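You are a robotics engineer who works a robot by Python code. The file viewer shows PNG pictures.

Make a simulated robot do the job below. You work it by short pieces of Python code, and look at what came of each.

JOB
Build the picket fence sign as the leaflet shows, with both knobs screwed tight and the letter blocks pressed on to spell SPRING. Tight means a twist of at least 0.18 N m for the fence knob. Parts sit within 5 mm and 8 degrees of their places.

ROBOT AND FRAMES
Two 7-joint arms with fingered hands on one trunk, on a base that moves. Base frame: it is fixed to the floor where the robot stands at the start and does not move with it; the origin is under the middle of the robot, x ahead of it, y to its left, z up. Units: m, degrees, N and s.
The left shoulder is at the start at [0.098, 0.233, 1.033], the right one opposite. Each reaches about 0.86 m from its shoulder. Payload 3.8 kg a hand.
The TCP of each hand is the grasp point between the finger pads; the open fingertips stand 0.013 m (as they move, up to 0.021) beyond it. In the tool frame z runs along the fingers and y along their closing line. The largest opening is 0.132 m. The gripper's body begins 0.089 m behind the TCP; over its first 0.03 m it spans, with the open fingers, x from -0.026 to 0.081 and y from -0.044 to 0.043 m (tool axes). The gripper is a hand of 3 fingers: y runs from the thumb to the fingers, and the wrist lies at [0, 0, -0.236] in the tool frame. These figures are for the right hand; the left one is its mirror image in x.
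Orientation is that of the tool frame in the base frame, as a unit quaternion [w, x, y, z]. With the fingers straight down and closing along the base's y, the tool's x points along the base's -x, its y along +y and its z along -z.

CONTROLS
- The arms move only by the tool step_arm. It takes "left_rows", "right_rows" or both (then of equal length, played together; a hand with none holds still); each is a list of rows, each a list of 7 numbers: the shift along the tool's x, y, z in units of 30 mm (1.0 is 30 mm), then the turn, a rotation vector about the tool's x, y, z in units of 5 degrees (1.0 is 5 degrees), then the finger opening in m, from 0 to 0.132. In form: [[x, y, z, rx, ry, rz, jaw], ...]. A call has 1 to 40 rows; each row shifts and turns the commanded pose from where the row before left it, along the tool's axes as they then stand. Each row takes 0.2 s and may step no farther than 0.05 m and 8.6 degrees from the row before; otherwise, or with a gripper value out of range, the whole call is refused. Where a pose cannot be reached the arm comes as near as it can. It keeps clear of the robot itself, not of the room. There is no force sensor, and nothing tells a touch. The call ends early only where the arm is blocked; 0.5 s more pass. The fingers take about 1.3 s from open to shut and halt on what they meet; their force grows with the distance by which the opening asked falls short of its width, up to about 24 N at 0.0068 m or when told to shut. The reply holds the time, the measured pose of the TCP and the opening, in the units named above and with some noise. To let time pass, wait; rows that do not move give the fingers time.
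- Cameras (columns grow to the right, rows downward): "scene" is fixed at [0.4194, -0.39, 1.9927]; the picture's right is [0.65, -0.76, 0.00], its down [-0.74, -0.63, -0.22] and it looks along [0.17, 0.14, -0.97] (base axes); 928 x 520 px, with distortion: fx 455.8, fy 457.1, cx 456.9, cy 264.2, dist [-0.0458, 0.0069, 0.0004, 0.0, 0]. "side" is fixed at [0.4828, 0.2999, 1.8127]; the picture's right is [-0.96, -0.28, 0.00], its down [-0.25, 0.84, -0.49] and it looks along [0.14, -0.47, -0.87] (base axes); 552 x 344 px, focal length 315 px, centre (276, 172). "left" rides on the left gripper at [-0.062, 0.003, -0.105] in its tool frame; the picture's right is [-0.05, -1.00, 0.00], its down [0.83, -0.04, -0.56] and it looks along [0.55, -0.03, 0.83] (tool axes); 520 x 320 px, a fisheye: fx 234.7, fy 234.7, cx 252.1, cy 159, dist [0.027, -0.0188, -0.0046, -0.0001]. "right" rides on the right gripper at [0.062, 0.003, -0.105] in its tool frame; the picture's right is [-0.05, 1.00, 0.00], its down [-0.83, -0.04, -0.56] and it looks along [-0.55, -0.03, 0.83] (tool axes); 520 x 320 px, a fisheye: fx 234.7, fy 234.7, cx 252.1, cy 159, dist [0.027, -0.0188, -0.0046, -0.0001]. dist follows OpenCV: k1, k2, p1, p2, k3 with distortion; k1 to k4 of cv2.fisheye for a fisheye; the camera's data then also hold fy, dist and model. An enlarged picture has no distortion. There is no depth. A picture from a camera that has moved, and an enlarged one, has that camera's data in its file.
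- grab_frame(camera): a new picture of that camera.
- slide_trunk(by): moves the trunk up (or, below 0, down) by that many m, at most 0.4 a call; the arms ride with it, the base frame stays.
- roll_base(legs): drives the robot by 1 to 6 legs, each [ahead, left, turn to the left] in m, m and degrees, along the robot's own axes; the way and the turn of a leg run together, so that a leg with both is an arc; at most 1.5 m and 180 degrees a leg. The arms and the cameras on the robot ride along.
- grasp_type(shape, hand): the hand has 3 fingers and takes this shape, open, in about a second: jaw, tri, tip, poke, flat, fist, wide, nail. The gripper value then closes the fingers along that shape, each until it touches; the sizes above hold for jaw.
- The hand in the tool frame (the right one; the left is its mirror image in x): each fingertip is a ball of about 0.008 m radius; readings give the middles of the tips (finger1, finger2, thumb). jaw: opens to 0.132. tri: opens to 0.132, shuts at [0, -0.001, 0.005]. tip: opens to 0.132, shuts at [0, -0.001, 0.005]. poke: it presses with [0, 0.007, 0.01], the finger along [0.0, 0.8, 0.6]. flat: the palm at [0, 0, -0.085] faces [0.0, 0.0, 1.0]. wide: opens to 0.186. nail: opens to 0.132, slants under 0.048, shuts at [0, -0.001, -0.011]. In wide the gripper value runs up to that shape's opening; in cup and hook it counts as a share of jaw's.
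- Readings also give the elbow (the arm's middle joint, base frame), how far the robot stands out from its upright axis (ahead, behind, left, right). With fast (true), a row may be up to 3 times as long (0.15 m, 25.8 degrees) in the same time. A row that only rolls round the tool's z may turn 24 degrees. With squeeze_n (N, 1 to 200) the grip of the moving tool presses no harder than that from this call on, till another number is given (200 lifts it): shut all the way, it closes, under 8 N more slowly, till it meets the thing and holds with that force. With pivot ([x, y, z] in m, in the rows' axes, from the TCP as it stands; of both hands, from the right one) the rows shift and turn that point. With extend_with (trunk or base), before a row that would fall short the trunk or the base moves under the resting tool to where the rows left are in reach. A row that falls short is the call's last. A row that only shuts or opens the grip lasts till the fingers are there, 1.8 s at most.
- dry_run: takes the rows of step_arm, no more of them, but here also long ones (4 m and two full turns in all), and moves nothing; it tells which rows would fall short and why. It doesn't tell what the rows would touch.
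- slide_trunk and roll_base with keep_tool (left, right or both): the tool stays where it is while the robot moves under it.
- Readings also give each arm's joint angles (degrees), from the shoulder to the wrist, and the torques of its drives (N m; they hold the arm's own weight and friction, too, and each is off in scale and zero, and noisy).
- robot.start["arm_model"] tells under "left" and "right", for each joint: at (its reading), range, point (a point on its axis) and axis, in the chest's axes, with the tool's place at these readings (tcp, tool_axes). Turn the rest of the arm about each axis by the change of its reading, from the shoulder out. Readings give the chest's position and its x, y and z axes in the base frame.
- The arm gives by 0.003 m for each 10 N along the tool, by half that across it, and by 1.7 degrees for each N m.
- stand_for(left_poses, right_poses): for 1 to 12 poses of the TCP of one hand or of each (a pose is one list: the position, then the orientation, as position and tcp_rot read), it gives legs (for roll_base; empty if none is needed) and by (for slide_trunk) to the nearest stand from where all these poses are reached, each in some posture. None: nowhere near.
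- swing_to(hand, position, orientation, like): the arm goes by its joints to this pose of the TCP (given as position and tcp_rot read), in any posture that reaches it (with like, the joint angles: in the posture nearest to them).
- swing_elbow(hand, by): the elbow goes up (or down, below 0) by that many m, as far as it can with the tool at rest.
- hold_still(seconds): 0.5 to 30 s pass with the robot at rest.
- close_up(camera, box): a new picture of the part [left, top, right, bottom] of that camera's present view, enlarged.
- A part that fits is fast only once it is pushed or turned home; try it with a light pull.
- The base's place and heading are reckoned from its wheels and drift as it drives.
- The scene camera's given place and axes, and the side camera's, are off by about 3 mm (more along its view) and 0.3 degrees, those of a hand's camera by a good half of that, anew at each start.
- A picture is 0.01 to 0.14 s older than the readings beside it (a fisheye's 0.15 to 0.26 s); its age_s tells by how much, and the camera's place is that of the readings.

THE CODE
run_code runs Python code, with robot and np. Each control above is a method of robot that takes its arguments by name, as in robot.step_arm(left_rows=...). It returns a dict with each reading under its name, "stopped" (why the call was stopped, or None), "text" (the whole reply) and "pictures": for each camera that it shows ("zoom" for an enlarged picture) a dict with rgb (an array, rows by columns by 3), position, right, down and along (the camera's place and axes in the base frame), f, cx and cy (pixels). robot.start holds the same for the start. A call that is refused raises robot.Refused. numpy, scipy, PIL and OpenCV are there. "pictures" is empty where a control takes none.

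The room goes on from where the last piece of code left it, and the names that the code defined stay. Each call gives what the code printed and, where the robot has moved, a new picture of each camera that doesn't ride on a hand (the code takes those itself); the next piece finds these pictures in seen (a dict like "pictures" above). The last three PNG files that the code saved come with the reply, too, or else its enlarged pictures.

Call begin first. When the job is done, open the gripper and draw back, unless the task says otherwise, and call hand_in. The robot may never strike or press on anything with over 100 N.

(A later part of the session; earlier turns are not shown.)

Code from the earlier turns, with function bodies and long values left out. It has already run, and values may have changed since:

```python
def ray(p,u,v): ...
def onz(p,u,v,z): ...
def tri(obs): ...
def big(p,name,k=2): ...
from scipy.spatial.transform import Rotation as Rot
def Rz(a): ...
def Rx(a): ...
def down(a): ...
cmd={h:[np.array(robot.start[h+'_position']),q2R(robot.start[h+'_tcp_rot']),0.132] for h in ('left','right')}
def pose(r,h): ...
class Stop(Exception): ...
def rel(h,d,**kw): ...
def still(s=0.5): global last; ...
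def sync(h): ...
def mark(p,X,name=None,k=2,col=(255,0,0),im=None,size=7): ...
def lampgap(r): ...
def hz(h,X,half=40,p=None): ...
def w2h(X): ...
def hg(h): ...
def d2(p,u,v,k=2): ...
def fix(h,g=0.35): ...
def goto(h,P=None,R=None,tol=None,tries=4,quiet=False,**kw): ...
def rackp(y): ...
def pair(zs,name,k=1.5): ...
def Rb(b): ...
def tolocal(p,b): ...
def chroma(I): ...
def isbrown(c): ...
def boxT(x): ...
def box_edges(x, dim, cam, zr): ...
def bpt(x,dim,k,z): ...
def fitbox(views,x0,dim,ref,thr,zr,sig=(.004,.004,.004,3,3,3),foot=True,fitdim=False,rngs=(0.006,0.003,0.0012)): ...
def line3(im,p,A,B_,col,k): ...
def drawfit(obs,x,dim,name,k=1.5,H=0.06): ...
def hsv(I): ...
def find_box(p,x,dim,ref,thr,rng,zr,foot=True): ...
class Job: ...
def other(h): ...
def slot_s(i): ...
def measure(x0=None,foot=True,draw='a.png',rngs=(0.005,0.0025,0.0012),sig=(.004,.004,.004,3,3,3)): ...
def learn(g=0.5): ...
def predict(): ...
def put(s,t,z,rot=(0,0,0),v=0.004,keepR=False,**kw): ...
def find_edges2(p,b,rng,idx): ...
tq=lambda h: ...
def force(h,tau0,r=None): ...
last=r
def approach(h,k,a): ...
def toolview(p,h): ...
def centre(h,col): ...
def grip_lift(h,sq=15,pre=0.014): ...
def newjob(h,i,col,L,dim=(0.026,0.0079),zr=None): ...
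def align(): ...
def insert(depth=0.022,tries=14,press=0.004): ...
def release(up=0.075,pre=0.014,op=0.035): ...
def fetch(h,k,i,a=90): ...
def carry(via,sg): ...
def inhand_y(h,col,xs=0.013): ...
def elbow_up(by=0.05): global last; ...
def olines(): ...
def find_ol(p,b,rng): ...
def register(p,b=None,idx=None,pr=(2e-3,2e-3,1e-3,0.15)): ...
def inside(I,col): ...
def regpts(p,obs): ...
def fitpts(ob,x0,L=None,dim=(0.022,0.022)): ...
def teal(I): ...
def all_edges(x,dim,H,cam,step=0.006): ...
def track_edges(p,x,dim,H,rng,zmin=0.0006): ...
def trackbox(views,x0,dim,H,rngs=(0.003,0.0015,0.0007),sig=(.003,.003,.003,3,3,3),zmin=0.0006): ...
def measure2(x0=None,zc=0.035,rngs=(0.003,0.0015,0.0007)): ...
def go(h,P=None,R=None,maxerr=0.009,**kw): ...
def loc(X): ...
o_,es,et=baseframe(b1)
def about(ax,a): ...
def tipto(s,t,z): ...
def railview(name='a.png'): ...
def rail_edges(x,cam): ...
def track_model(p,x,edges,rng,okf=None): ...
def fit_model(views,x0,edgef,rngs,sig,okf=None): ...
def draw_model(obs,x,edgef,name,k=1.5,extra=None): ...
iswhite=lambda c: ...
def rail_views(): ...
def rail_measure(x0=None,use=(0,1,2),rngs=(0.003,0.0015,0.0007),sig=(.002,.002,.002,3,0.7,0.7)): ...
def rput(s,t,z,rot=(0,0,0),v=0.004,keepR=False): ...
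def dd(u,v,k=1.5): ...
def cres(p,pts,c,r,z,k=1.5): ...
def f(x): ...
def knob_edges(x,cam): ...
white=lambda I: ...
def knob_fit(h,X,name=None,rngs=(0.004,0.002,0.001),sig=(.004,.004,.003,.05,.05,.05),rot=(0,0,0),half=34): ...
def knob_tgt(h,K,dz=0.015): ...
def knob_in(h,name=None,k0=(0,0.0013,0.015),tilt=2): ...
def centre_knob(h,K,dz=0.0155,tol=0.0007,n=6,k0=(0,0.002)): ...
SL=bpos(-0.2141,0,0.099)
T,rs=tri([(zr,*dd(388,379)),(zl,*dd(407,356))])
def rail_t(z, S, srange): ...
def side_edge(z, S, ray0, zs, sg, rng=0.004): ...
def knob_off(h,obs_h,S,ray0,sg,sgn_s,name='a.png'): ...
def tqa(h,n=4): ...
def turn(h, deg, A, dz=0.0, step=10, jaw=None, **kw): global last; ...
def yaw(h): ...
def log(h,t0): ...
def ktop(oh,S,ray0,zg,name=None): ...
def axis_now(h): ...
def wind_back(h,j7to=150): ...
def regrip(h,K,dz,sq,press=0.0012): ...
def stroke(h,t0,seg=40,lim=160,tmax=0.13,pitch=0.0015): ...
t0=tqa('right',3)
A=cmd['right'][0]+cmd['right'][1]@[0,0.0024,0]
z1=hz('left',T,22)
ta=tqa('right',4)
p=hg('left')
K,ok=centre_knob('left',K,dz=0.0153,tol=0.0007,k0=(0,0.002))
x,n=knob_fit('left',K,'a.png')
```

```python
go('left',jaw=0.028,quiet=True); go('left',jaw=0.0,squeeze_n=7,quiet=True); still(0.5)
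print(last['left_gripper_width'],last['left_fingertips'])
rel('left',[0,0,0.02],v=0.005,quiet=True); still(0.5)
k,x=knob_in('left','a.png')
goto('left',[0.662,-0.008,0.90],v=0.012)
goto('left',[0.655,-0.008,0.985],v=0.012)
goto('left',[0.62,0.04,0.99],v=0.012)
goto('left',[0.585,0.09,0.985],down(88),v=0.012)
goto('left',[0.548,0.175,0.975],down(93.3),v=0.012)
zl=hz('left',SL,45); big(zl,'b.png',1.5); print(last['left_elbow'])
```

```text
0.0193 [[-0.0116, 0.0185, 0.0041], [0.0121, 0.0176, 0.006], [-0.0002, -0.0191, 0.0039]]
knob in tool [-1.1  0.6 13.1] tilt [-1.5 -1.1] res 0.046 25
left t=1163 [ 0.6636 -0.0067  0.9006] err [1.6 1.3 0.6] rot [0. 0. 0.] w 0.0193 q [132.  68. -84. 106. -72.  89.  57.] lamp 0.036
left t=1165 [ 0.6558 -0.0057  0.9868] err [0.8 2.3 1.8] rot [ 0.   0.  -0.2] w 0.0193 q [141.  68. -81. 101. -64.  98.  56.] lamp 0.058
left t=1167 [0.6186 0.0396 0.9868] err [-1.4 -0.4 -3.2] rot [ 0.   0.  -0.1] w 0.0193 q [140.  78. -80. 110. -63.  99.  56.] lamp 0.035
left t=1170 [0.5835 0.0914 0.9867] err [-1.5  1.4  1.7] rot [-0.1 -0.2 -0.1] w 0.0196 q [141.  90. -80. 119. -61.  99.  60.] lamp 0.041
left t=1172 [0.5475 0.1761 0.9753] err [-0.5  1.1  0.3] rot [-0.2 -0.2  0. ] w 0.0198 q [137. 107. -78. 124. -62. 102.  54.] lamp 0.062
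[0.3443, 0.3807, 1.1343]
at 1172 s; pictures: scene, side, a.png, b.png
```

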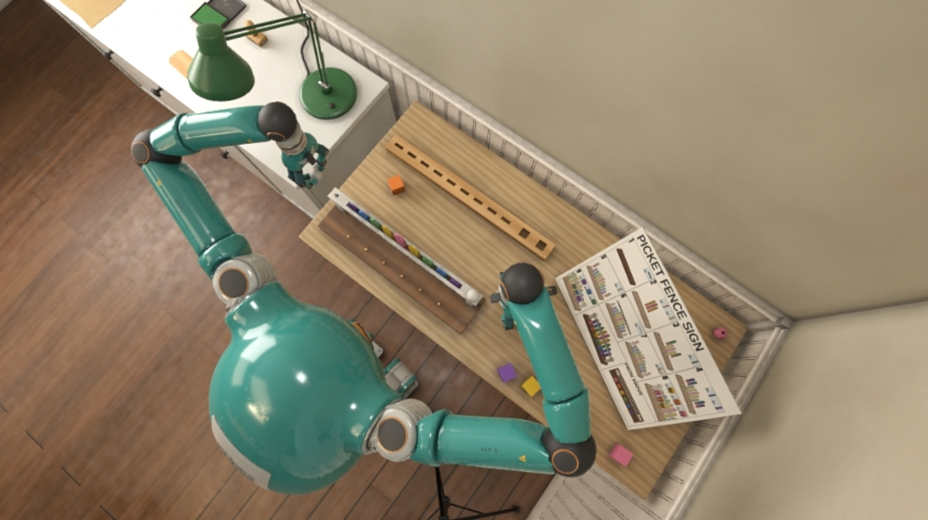

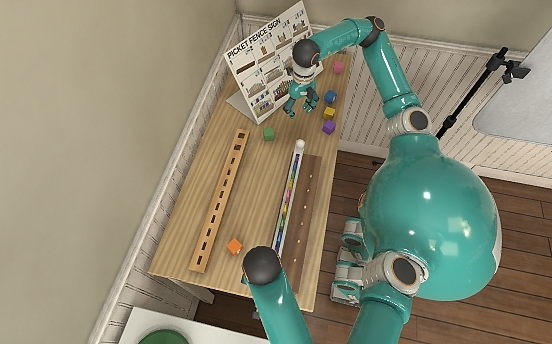

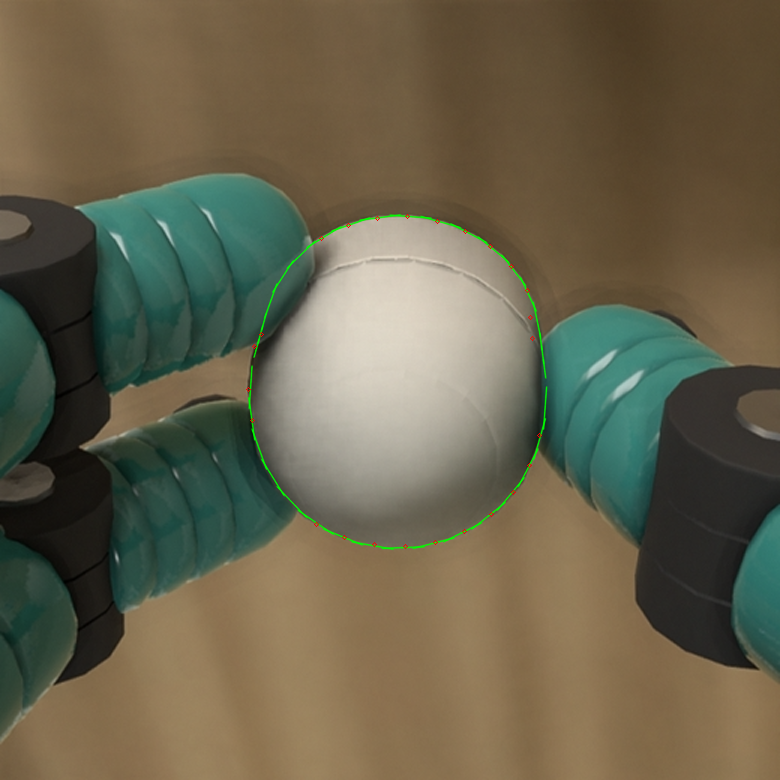

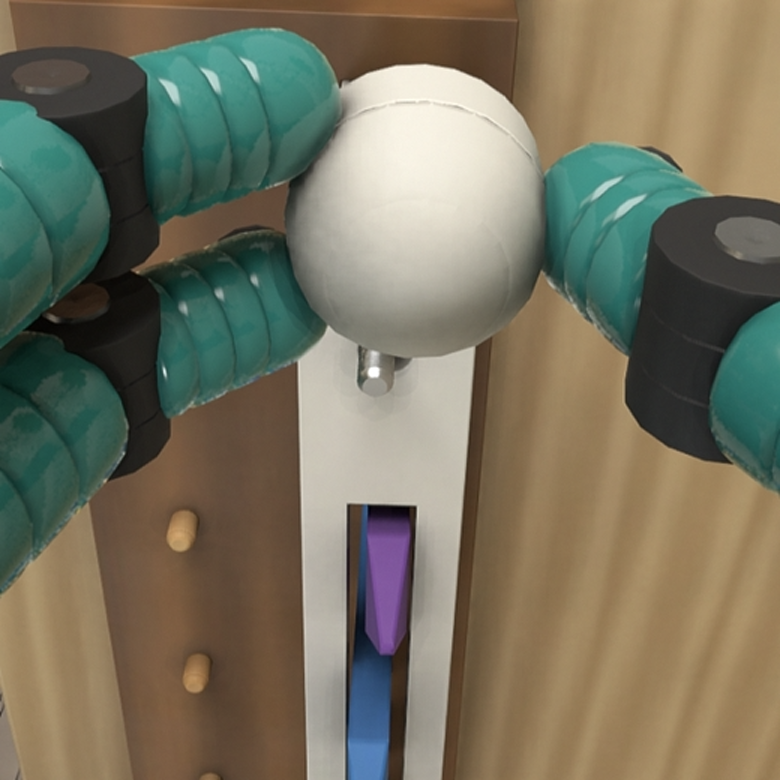

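```python
zL1=zl
goto('right',[0.67,-0.30,1.0],down(138),v=0.02)
goto('right',[0.68,-0.15,0.93],down(138),v=0.02)
dv=np.array([-np.cos(np.radians(48)),np.sin(np.radians(48)),0]); ax=np.cross([0,0,-1.],dv)
Rr=Rot.from_rotvec(ax*np.radians(20)).as_matrix()@down(132)
print(go('right',[0.655,0.005,0.895],Rr,dry=True))
goto('right',[0.665,-0.05,0.90],Rr,v=0.015,w=3)
goto('right',[0.655,0.005,0.895],Rr,v=0.012,jaw=0.10)
zr=hz('right',SL,30); pair([zr],'a.png'); big(hg('right'),'b.png',2)
```

```text
right t=1174 [ 0.6687 -0.2983  0.9997] err [-1.3  1.7 -0.3] rot [-0.3  0.2 -0.1] w 0.0393 q [137.  66. -76.  96. -67. 102.  16.] lamp 0.062
right t=1177 [ 0.6797 -0.1476  0.9299] err [-0.3  2.4 -0.1] rot [ 0.1 -0.  -0.1] w 0.0393 q [136.  42. -80.  86. -72.  93.  26.] lamp 0.063
every row is in reach
right fingertips at the last pose, as now bent (base frame): [[0.642, -0.02, 0.888], [0.627, -0.003, 0.896], [0.675, 0.025, 0.893]]
right t=1179 [ 0.6648 -0.0494  0.8985] err [-0.2  0.6 -1.5] rot [0.1 0.1 0.1] w 0.0393 q [128.  32. -75.  71. -63.  86.  26.] lamp 0.063
right t=1181 [0.6544 0.0068 0.896 ] err [-0.6  1.8  1. ] rot [ 0.1  0.  -0.1] w 0.098 q [130.  22. -76.  63. -64.  85.  27.] lamp 0.063
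at 1181 s; pictures: scene, side, a.png, b.png
```

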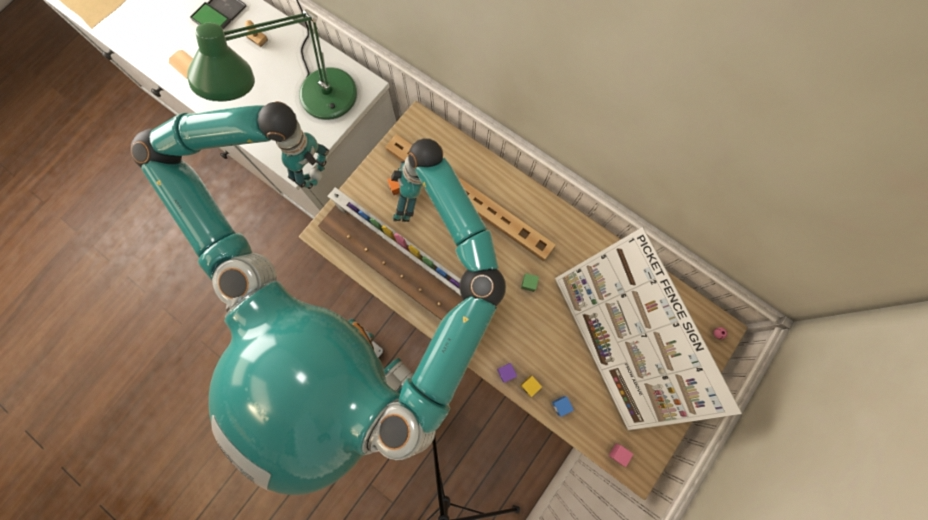

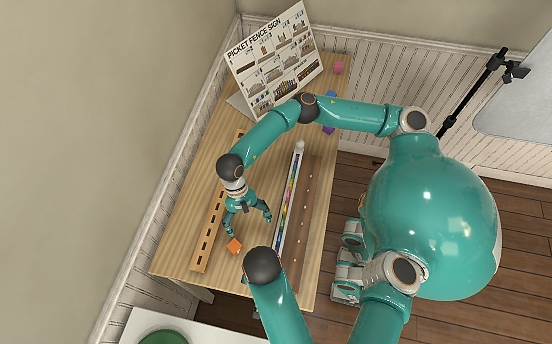

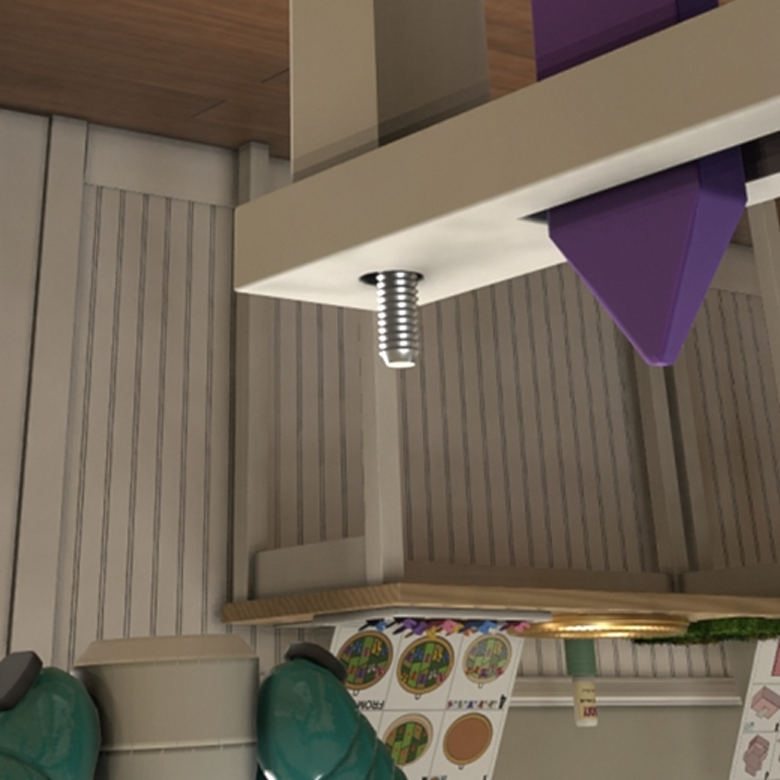

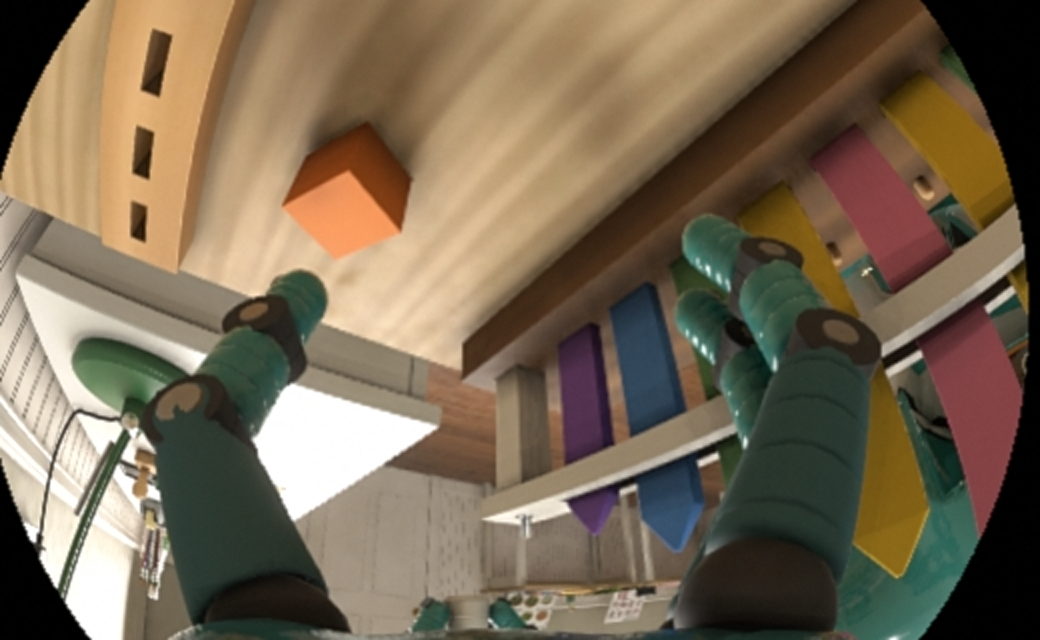

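```python
T2,rs=tri([(zL1,*dd(375,385)),(zr,*dd(399,363))]); print(T2,rs,loc(T2))
STUD_R=ray(zr,*dd(399,363))
xr,ob,E=rail_t(zL1,T2,np.array([0.01,0.02,0.03,0.04,0.05,0.06])); print(xr,len(ob[0][1]))
tip=onz(zL1,*dd(375,385),xr[2]+0.012); DT0=(tip-xr[:3])@et; print('stud vs rail middle',DT0,tip)
def knob_off(h,obs_h,S,ray0,sg,srange,dt0=0,name='a.png'):
    k,x=knob_in(h,k0=(0,0.0015,0.014),tilt=0.5)
    zr=hz(h,S,50); xr,ob,E=rail_t(zr,S,np.array(srange))
    dt=(x[:3]-xr[:3])@et-dt0
    zl=hz(obs_h,S,30); e,n=side_edge(zl,S,ray0,x[2]+np.array([0.002,0.003,0.004,0.005]),sg); e2,n=side_edge(zl,S,ray0,x[2]+np.array([0.002,0.003,0.004,0.005]),-sg)
    dn=np.median(np.r_[e,e2]); ds=(dn-dt*(n@et))/(n@es)
    print('rail n',len(ob[0][1]),'edge',(e*1e3).round(1),(e2*1e3).round(1),'=> ds %.1f dt %.1f mm, z %.4f'%(ds*1e3,dt*1e3,x[2]))
    pair([zr,zl],name); return ds,dt
goto('left',[tip[0]+0.0012,tip[1],0.975],v=0.008)
goto('left',[tip[0]+0.0012,tip[1],0.953],v=0.005)
ds,dt=knob_off('left','right',T2,STUD_R,1,[0.04,0.047,0.054,0.061,0.068],DT0)
```

```text
[0.5461 0.1232 0.9307] [0.00011525322950670835, 0.00011525322950663789] [-0.2141 -0.003   0.099 ]
[  0.5475   0.1233   0.9188  -0.      -0.     -86.6732] 12
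stud vs rail middle -0.001508016986637616 [0.546  0.1232 0.9308]
left t=1183 [0.5476 0.1246 0.9765] err [0.4 1.4 1.5] rot [-0.1 -0.1  0. ] w 0.0201 q [138.  99. -76. 126. -60. 100.  64.] lamp 0.058
left t=1185 [0.5469 0.1241 0.9544] err [-0.3  0.9  1.4] rot [-0.1 -0.1  0. ] w 0.0201 q [135. 100. -77. 129. -62.  97.  64.] lamp 0.055
knob in tool [ 0.9  0.6 15.5] tilt [-0.1 -0.6] res 0.071 26
rail n 10 edge [ 2.  -0.2 -1.  -1.9] [-2.1 -1.5 -1.   0.5] => ds 2.6 dt 0.7 mm, z 0.9389
at 1185 s; pictures: scene, side, a.png
```

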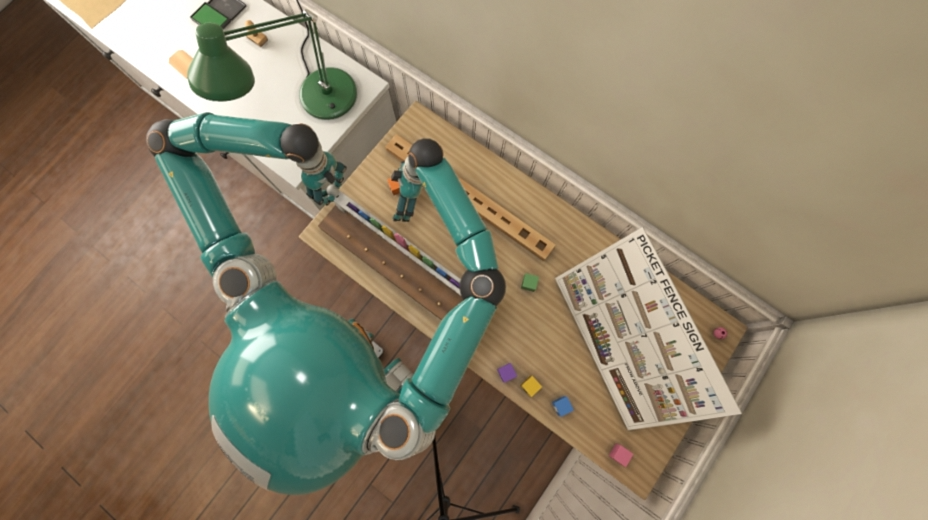

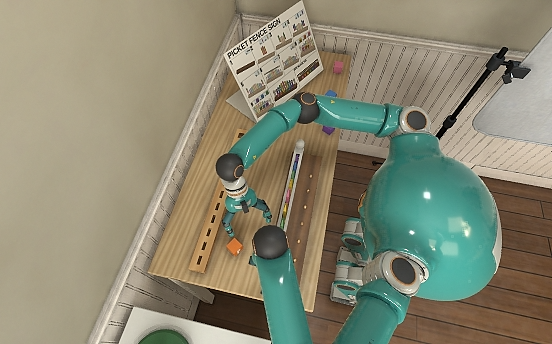

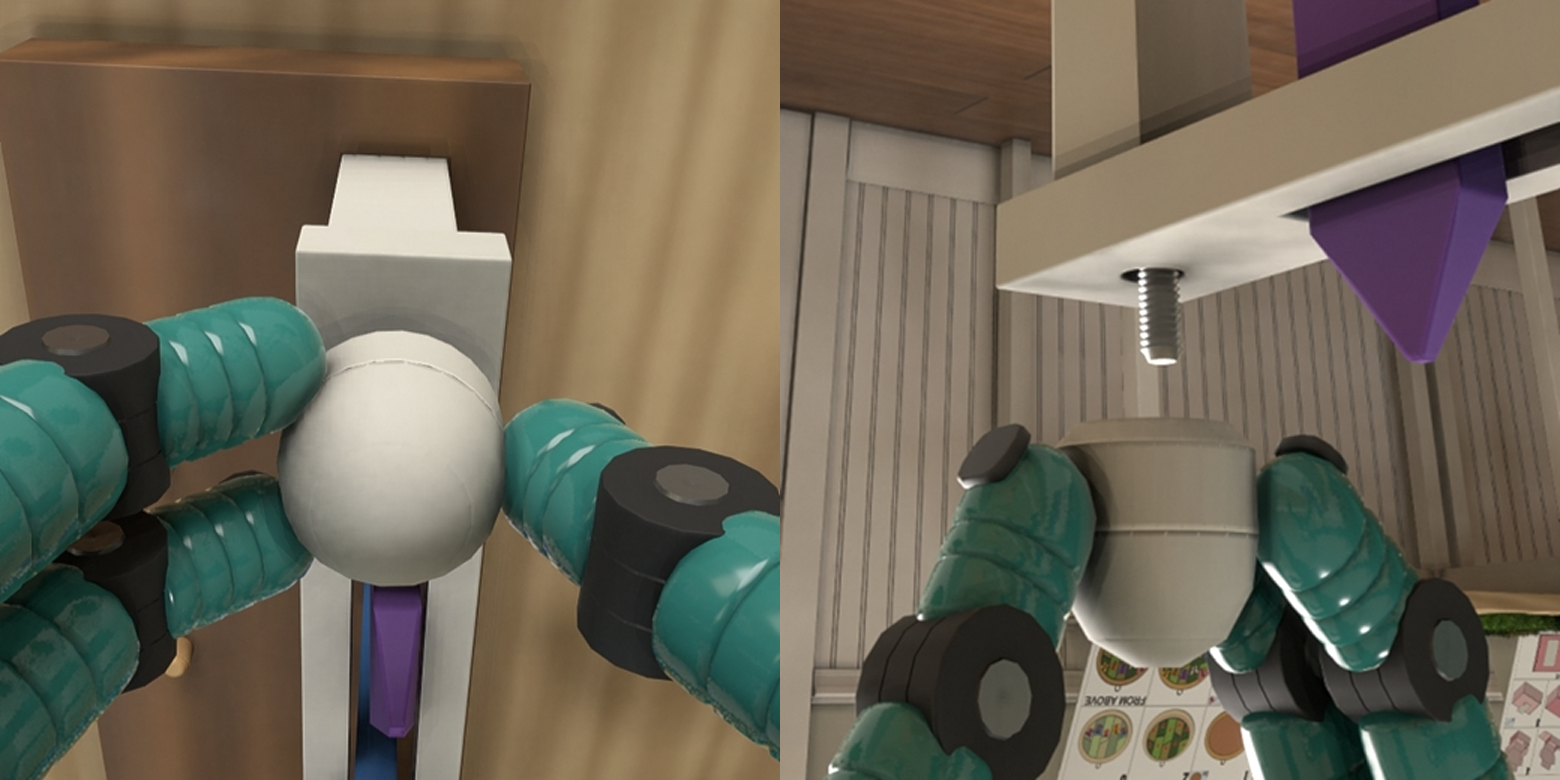

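```python
go('left',cmd['left'][0]+0.0005*es-0.0007*et+[0,0,-0.0055],v=0.002,quiet=True); still(0.5); t0=tqa('left',2)
z1=hz('right',T2,22)
for i in range(10):
    rel('left',[0,0,-0.0016],quiet=True); still(0.5); F=force('left',t0); P=pose(last,'left')[0]
    print(P,cmd['left'][0][2].round(4),F.round(1),last['left_gripper_width'])
    if F[2]<-2.5: break
z=hz('right',T2,22); pair([z1,z],'a.png')
```

```text
[0.5477 0.1226 0.9474] 0.9464 [ 0.1 -0.1 -0. ] 0.0201
[0.5472 0.1225 0.9459] 0.9448 [ 0.1  0.1 -1.4] 0.0202
[0.5474 0.1234 0.9433] 0.9432 [0.2 0.  0.2] 0.0202
[0.5478 0.1223 0.9431] 0.9416 [ 0.1 -0.1  0.3] 0.0202
[0.5468 0.1226 0.9406] 0.94 [-0.1 -0.2  0.4] 0.0202
[0.5469 0.1226 0.9389] 0.9384 [0.1 0.  0.2] 0.0202
[0.5479 0.1234 0.9396] 0.9368 [ 0.3  0.1 -1.8] 0.0195
[0.5472 0.1226 0.9392] 0.9352 [ 0.3  0.2 -4.7] 0.0198
at 1196 s; pictures: scene, side, a.png
```

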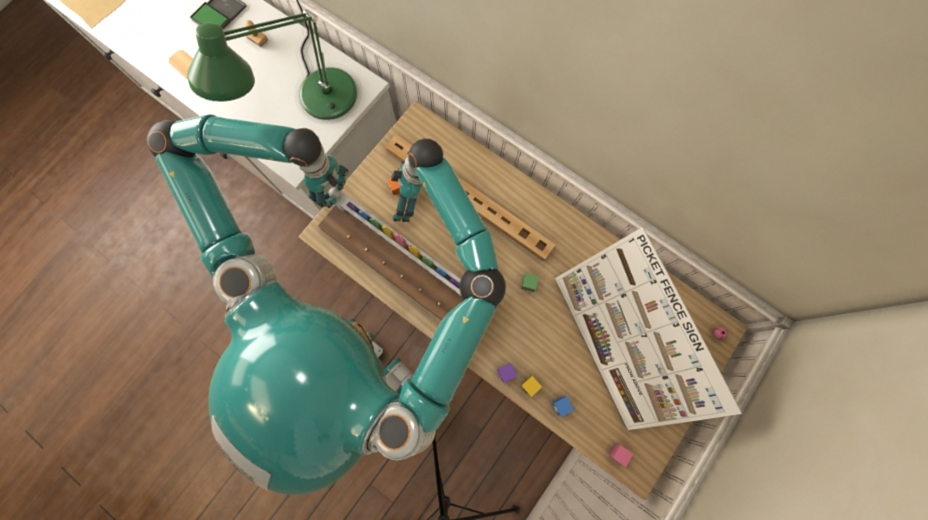

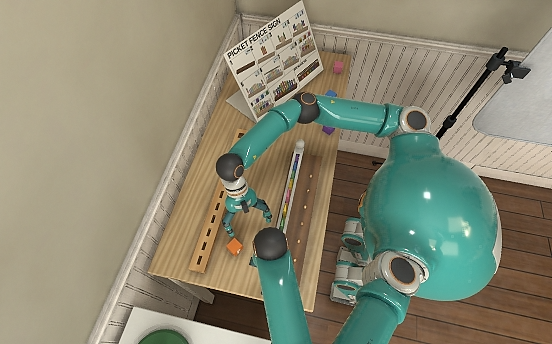

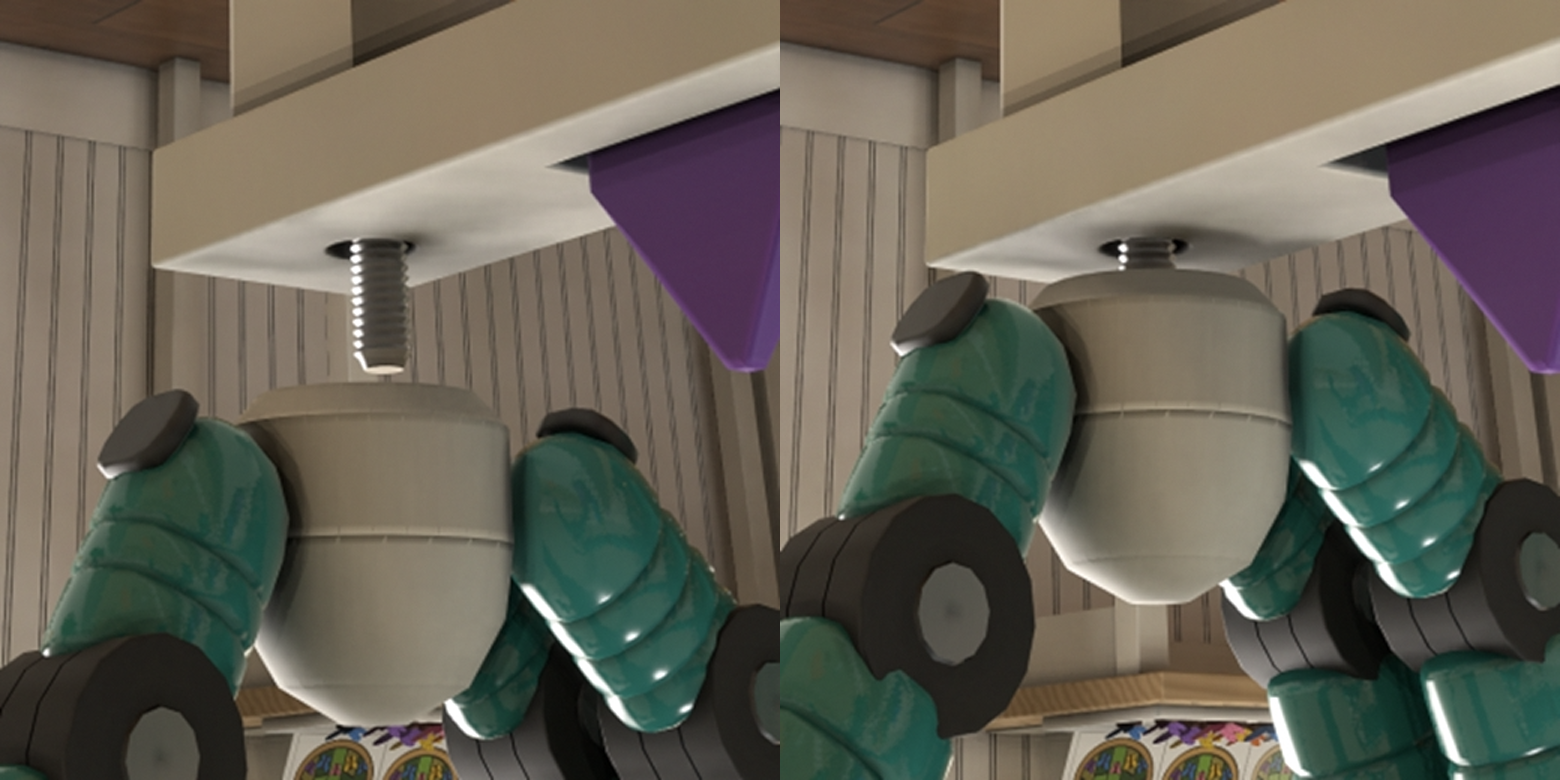

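```python
def log(h,t0):
    F=force(h,t0); print('a %.0f'%yaw(h),pose(last,h)[0],'cz %.4f'%cmd[h][0][2],'F',F.round(1),'t7 %.2f'%tq(h)[6],'j7',last[h+'_joint angles'][6],'w',last[h+'_gripper_width'],'lamp',lampgap(last))
    if lampgap(last)<0.02: raise Stop('lamp')
def stroke(h,t0,seg=40,lim=160,tmax=0.13,pitch=0.0015,ky=0.002):
    sg=1 if h=='right' else -1; tot=0
    A=cmd[h][0]+cmd[h][1]@[0,ky,0]
    while True:
        room=lim-sg*last[h+'_joint angles'][6]
        if room<8: return tot,False
        d=min(seg,room); turn(h,d,A,dz=-pitch*d/360,step=8); still(0.5); tot+=d; log(h,t0)
        if abs(tq(h)[6]-t0[6])>tmax: return tot,True
        if last[h+'_gripper_width']<0.016 or np.linalg.norm(force(h,t0))>9: raise Stop('check')
rel('left',[0,0,0.0005],quiet=True)
print(stroke('left',t0,seg=35,lim=150,pitch=0.00125,ky=0.0013)); TOT=215
z1=z; z=hz('right',T2,22); pair([z1,z],'a.png')
```

```text
a 58 [0.5475 0.121  0.9372] cz 0.9356 F [ 0.3  0.1 -5.1] t7 -0.10 j7 29.8 w 0.0199 lamp 0.054
a 23 [0.5461 0.1204 0.9367] cz 0.9354 F [-0.1 -0.1 -4.1] t7 -0.11 j7 -4.4 w 0.0199 lamp 0.052
a 348 [0.5456 0.1205 0.9368] cz 0.9353 F [-0.1  0.3 -2.7] t7 -0.06 j7 -39.8 w 0.0199 lamp 0.053
a 313 [0.544  0.1204 0.9385] cz 0.9352 F [-0.2  0.5 -3.5] t7 -0.14 j7 -74.4 w 0.0199 lamp 0.051
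a 278 [0.5439 0.1212 0.939 ] cz 0.9351 F [-0.2  0.7 -3.1] t7 -0.10 j7 -109.6 w 0.0199 lamp 0.051
a 243 [0.5444 0.1229 0.9382] cz 0.9350 F [-0.5  1.1 -3.8] t7 -0.11 j7 -144.6 w 0.0199 lamp 0.052
(210, False)
at 1207 s; pictures: scene, side, a.png
```

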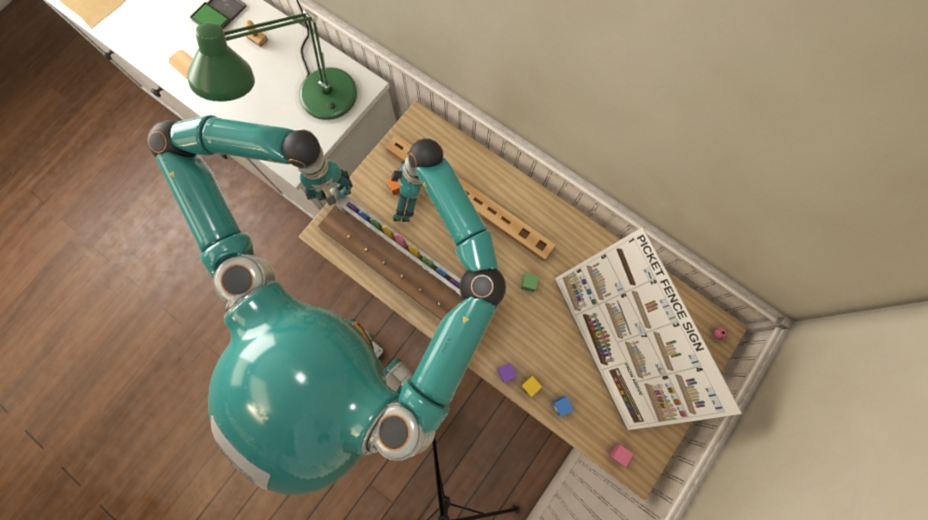

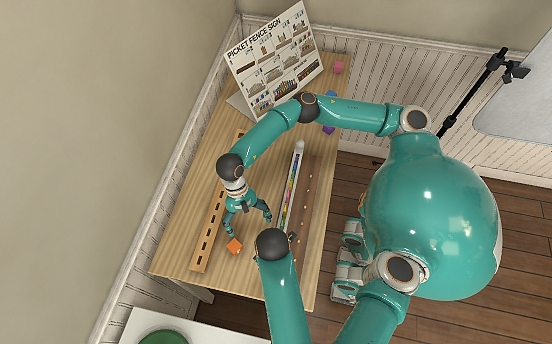

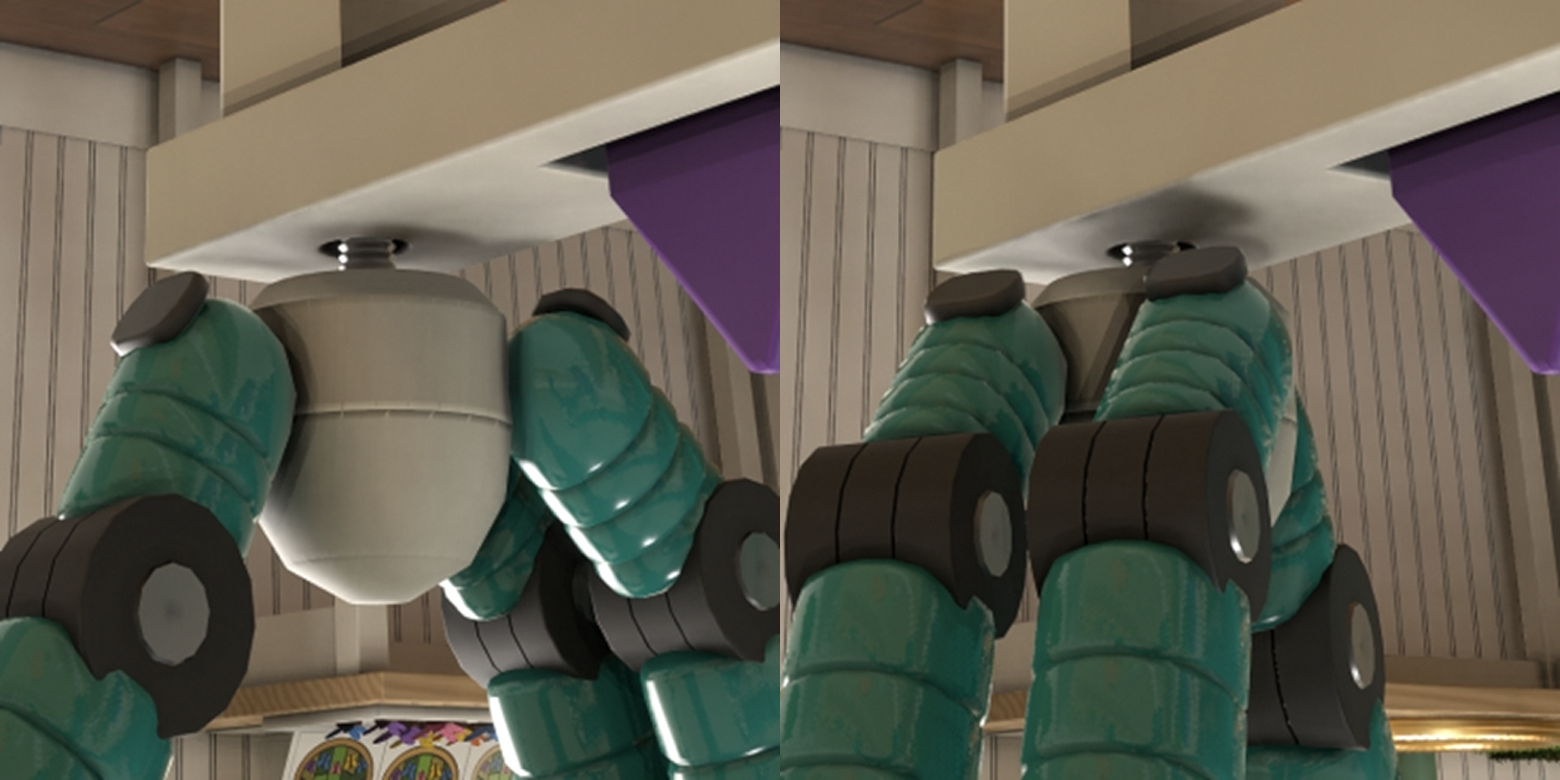

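```python
def regrip(h,K,dz,sq,press=0.0012,tol=0.0008):
    K,ok=centre_knob(h,K,dz=dz,tol=tol,n=8,k0=(0,0.002)); t0=tqa(h,3)
    if not ok: raise Stop('not centred')
    go(h,jaw=0.026,quiet=True); go(h,jaw=0.0,squeeze_n=sq,quiet=True); still(0.5)
    rel(h,[0,0,-press],quiet=True); still(0.5); log(h,t0); return K,t0
wind_back('left',140); print(lampgap(last))
z1=hz('right',T2,22)
x,n=knob_fit('left',[0.5465,0.1225,0.924],'b.png')
K,t0=regrip('left',x[:3],0.0150,8,press=0.0015)
r=stroke('left',t0,seg=40,lim=150,pitch=0.0016); print(r); TOT+=r[0]
z=hz('right',T2,22); pair([z1,z],'a.png')
```

```text
wound back a 168 j7 138.7
0.054
knob [ 0.5456  0.1234  0.9249  0.0095 -0.0063  0.    ] res 0.055 n 27
knob [ 0.5457  0.1235  0.9249  0.0113 -0.0058  0.    ] res 0.070 n 27
 in tool [-0.3  1.6 13.5]
knob [ 0.5458  0.1236  0.9237  0.0068 -0.0085  0.    ] res 0.068 n 26
 in tool [-0.2  1.3 16.6]
knob [ 0.546   0.123   0.9246  0.0113 -0.0086  0.    ] res 0.068 n 27
 in tool [ 1.2  2.9 13.6]
knob [ 0.5461  0.1235  0.9231  0.0108 -0.007   0.    ] res 0.044 n 27
 in tool [-0.9  1.3 17.3]
knob [ 0.5467  0.1233  0.9241  0.0116 -0.0067  0.    ] res 0.059 n 27
 in tool [ 1.1  3.1 13.7]
knob [ 0.5459  0.1234  0.9244  0.0021 -0.0071  0.    ] res 0.070 n 29
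 in tool [-1.6 -0.2 15.1]
knob [ 0.546   0.1234  0.9246  0.0091 -0.0109  0.    ] res 0.081 n 29
 in tool [ 0.5  0.7 15. ]
knob [ 0.546   0.1239  0.9232  0.0082 -0.0099  0.    ] res 0.078 n 30
 in tool [ 0.2  2.7 14.8]
a 168 [0.548  0.1265 0.9377] cz 0.9364 F [ 0.4  1.  -1.5] t7 -0.10 j7 137.8 w 0.021 lamp 0.057
a 128 [0.5488 0.1261 0.9365] cz 0.9362 F [-0.1  3.1 -1.4] t7 -0.11 j7 97.6 w 0.0209 lamp 0.054
a 88 [0.5498 0.1252 0.9376] cz 0.9360 F [-0.2  4.  -1.6] t7 -0.13 j7 58.2 w 0.0209 lamp 0.053
a 48 [0.5472 0.1222 0.9375] cz 0.9358 F [-0.5  4.   0.5] t7 -0.14 j7 18.8 w 0.0209 lamp 0.051
a 8 [0.5463 0.1214 0.9367] cz 0.9357 F [-0.7  5.6 -1.2] t7 -0.10 j7 -20.8 w 0.0209 lamp 0.052
a 328 [0.546  0.1216 0.9367] cz 0.9355 F [ 0.2  4.2 -1.3] t7 -0.10 j7 -60.3 w 0.0208 lamp 0.049
a 288 [0.5454 0.1226 0.9377] cz 0.9353 F [-0.1  6.5  0.6] t7 -0.09 j7 -101.1 w 0.0205 lamp 0.053
a 248 [0.5445 0.1259 0.9372] cz 0.9351 F [-0.3  4.5  0. ] t7 -0.11 j7 -141.0 w 0.02 lamp 0.051
a 239 [0.5447 0.1263 0.9369] cz 0.9351 F [-0.1  3.2 -2.4] t7 -0.08 j7 -150.6 w 0.0201 lamp 0.053
(289.0, False)
at 1241 s; pictures: scene, side, b.png, a.png
```

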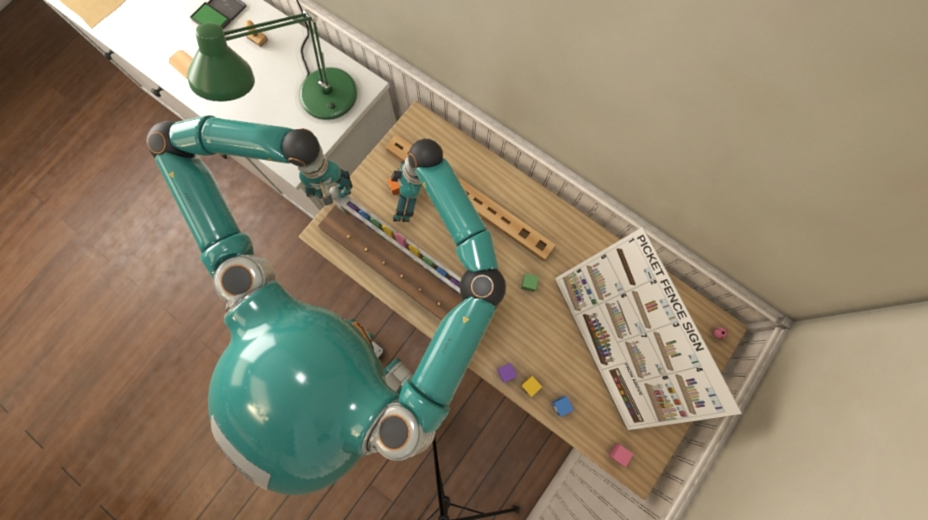

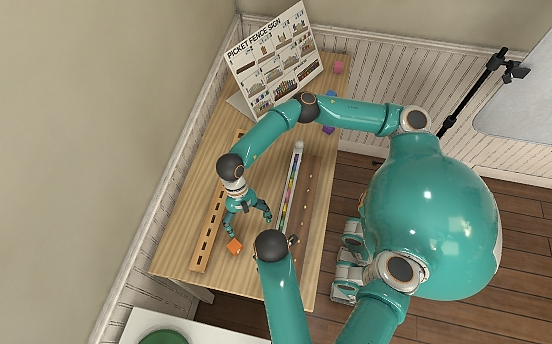

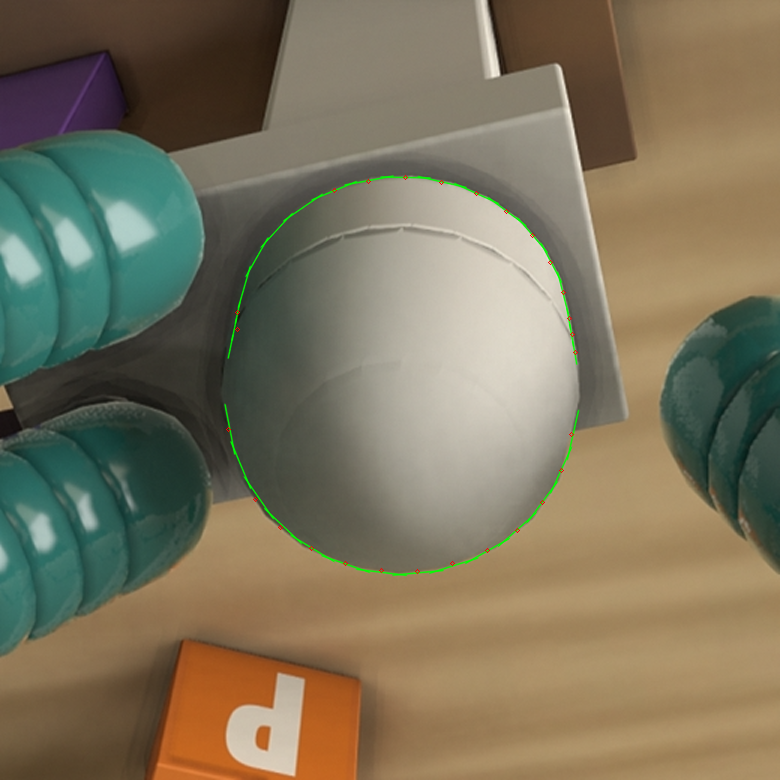

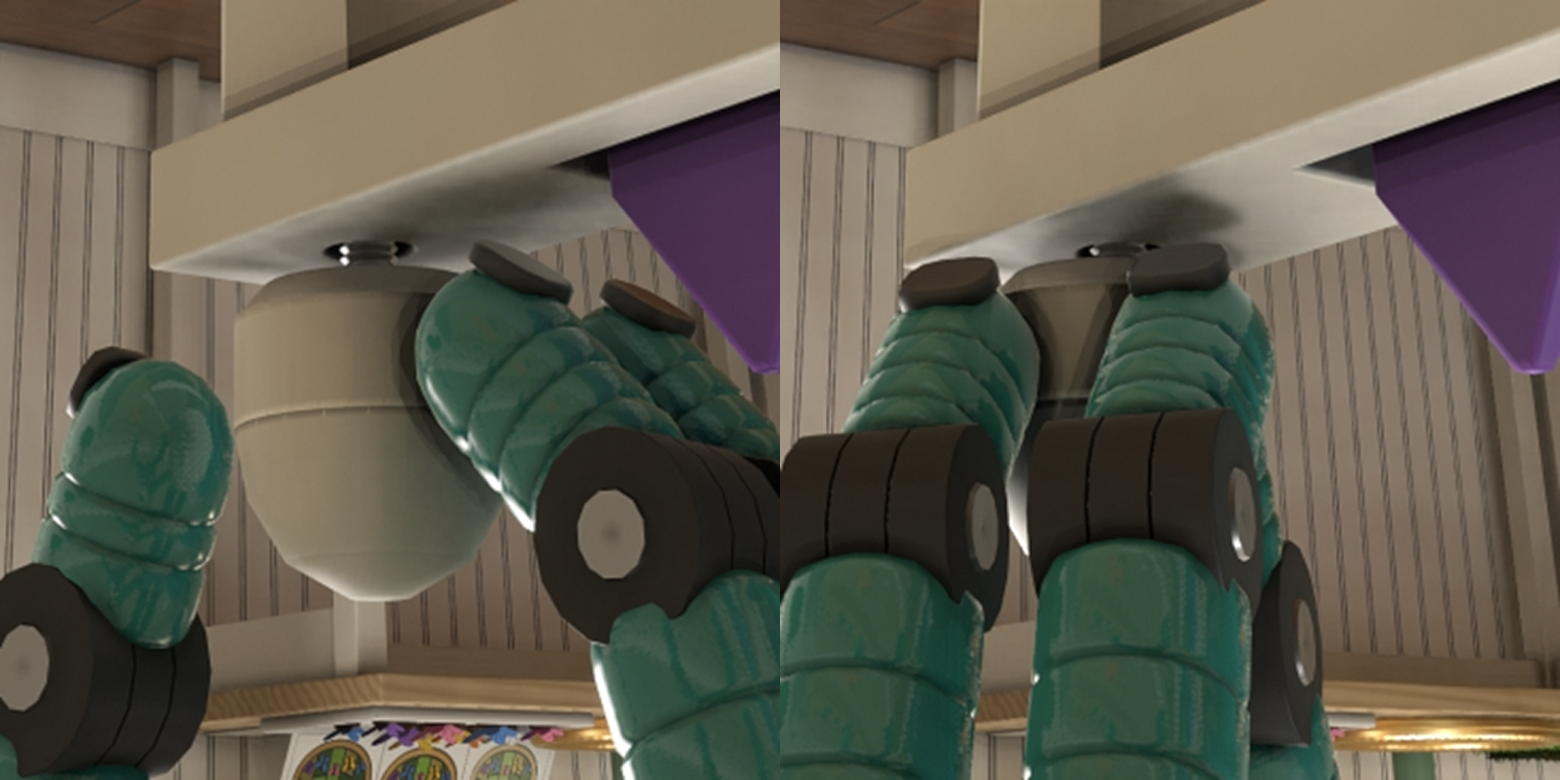

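```python
def turn(h,deg,A,dz=0.0,step=10,jaw=None,sh=(0,0),**kw):
    global last
    P0,Ra,j0=cmd[h]; j=j0 if jaw is None else jaw; n=max(1,int(np.ceil(abs(deg)/step))); rows=[]; Pp,Rp=P0,Ra
    for i in range(1,n+1):
        Q=Rz(-deg*i/n); P=np.r_[A[:2],0]+Q@(P0-np.r_[A[:2],0])+np.array([sh[0],sh[1],dz])*i/n; R=Q@Ra
        rows.append([*(Rp.T@(P-Pp)/0.03),*(np.degrees(Rot.from_matrix(Rp.T@R).as_rotvec())/5),j]); Pp,Rp=P,R
    rows=[[float(v) for v in r] for r in rows]
    r=robot.step_arm(**{h+'_rows':rows},**kw); last=r; cmd[h]=[Pp,Rp,j]
    Pm,Rm=pose(r,h)
    if r['stopped'] or np.linalg.norm(Pm-Pp)>0.007 or np.degrees(Rot.from_matrix(Rm@Rp.T).magnitude())>4:
        print(r['text'][:500]); sync(h); raise Stop('turn short')
def fb(h,t0):
    F=force(h,t0); sh=-F[:2]*0.00022 if np.linalg.norm(F[:2])>1.2 else np.zeros(2)
    return sh,float(np.clip((-2.5-F[2])*0.00015,-0.0004,0.0006))
def stroke(h,t0,seg=40,lim=160,tmax=0.13,pitch=0.00125,ky=0.002):
    sg=1 if h=='right' else -1; tot=0
    while True:
        room=lim-sg*last[h+'_joint angles'][6]
        if room<8: return tot,False
        A=cmd[h][0]+cmd[h][1]@[0,ky,0]; sh,dz=fb(h,t0)
        d=min(seg,room); turn(h,d,A,dz=dz-pitch*d/360,step=8,sh=sh); still(0.5); tot+=d; log(h,t0)
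        if abs(tq(h)[6]-t0[6])>tmax: return tot,True
        if last[h+'_gripper_width']<0.016 or np.linalg.norm(force(h,t0))>9: raise Stop('check')
def centre_knob(h,K,dz=0.0155,tol=0.0007,n=6,k0=(0,0.002)):
    for i in range(n):
        z=hz(h,np.array(K)+[0,0,0.01],34); x,obs,m=fit_model([z],[*K,0,0,0],knob_edges,(0.004,0.002,0.001),(.004,.004,.003,.05,.05,.05),None); ne=len(obs[0][1])
        P,R=pose(last,h); k=R.T@(x[:3]-P); print(' knob',x[:3],'in tool',(k*1e3).round(1),ne)
        if ne<15 or np.linalg.norm(x[:3]-K)>0.008: raise Stop('knob not found')
        K=x[:3].copy(); e=k-[k0[0],k0[1],dz]
        if np.hypot(e[0],e[1]*0.6)<tol and abs(e[2])<0.0013: return K,True
        if i<n-1: go(h,cmd[h][0]+R@e*0.6,quiet=True); still(0.5)
    return K,False
wind_back('left',140)
z1=hz('right',T2,22)
K,t0=regrip('left',K+[0,0.001,-0.001],0.0150,8,press=0.0012,tol=0.001)
r=stroke('left',t0,seg=36,lim=150); print(r); TOT+=r[0]
z=hz('right',T2,22); pair([z1,z],'a.png')
```

```text
wound back a 169 j7 139.2
 knob [0.5452 0.124  0.9245] in tool [ 0.3  3.4 14.1] 28
a 169 [0.5471 0.1269 0.939 ] cz 0.9369 F [-0.1  1.2 -2. ] t7 -0.09 j7 139.2 w 0.0236 lamp 0.054
a 133 [0.5472 0.1253 0.9396] cz 0.9367 F [-0.2 -0.  -0.8] t7 -0.04 j7 103.6 w 0.0235 lamp 0.054
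a 97 [0.5477 0.1242 0.9374] cz 0.9363 F [-0.2  0.5 -2.1] t7 -0.13 j7 67.9 w 0.0236 lamp 0.051
a 61 [0.5483 0.1228 0.9384] cz 0.9361 F [-0.2  1.1 -1.8] t7 -0.06 j7 32.6 w 0.0235 lamp 0.051
a 25 [0.5465 0.121  0.9386] cz 0.9359 F [-0.1  1.3 -1.5] t7 -0.15 j7 -3.0 w 0.0236 lamp 0.052
a 349 [0.5456 0.1219 0.9371] cz 0.9356 F [ 0.2  2.9 -2. ] t7 -0.12 j7 -38.9 w 0.0236 lamp 0.051
a 313 [0.5443 0.1219 0.9372] cz 0.9354 F [-0.1  1.2 -1.5] t7 -0.05 j7 -74.7 w 0.0239 lamp 0.051
a 277 [0.5445 0.1239 0.9359] cz 0.9351 F [ 0.   1.  -2.2] t7 -0.07 j7 -110.9 w 0.0226 lamp 0.051
a 241 [0.5441 0.1248 0.9359] cz 0.9350 F [ 0.3  0.3 -2. ] t7 -0.07 j7 -147.2 w 0.0218 lamp 0.052
(288, False)
at 1268 s; pictures: scene, side, a.png
```

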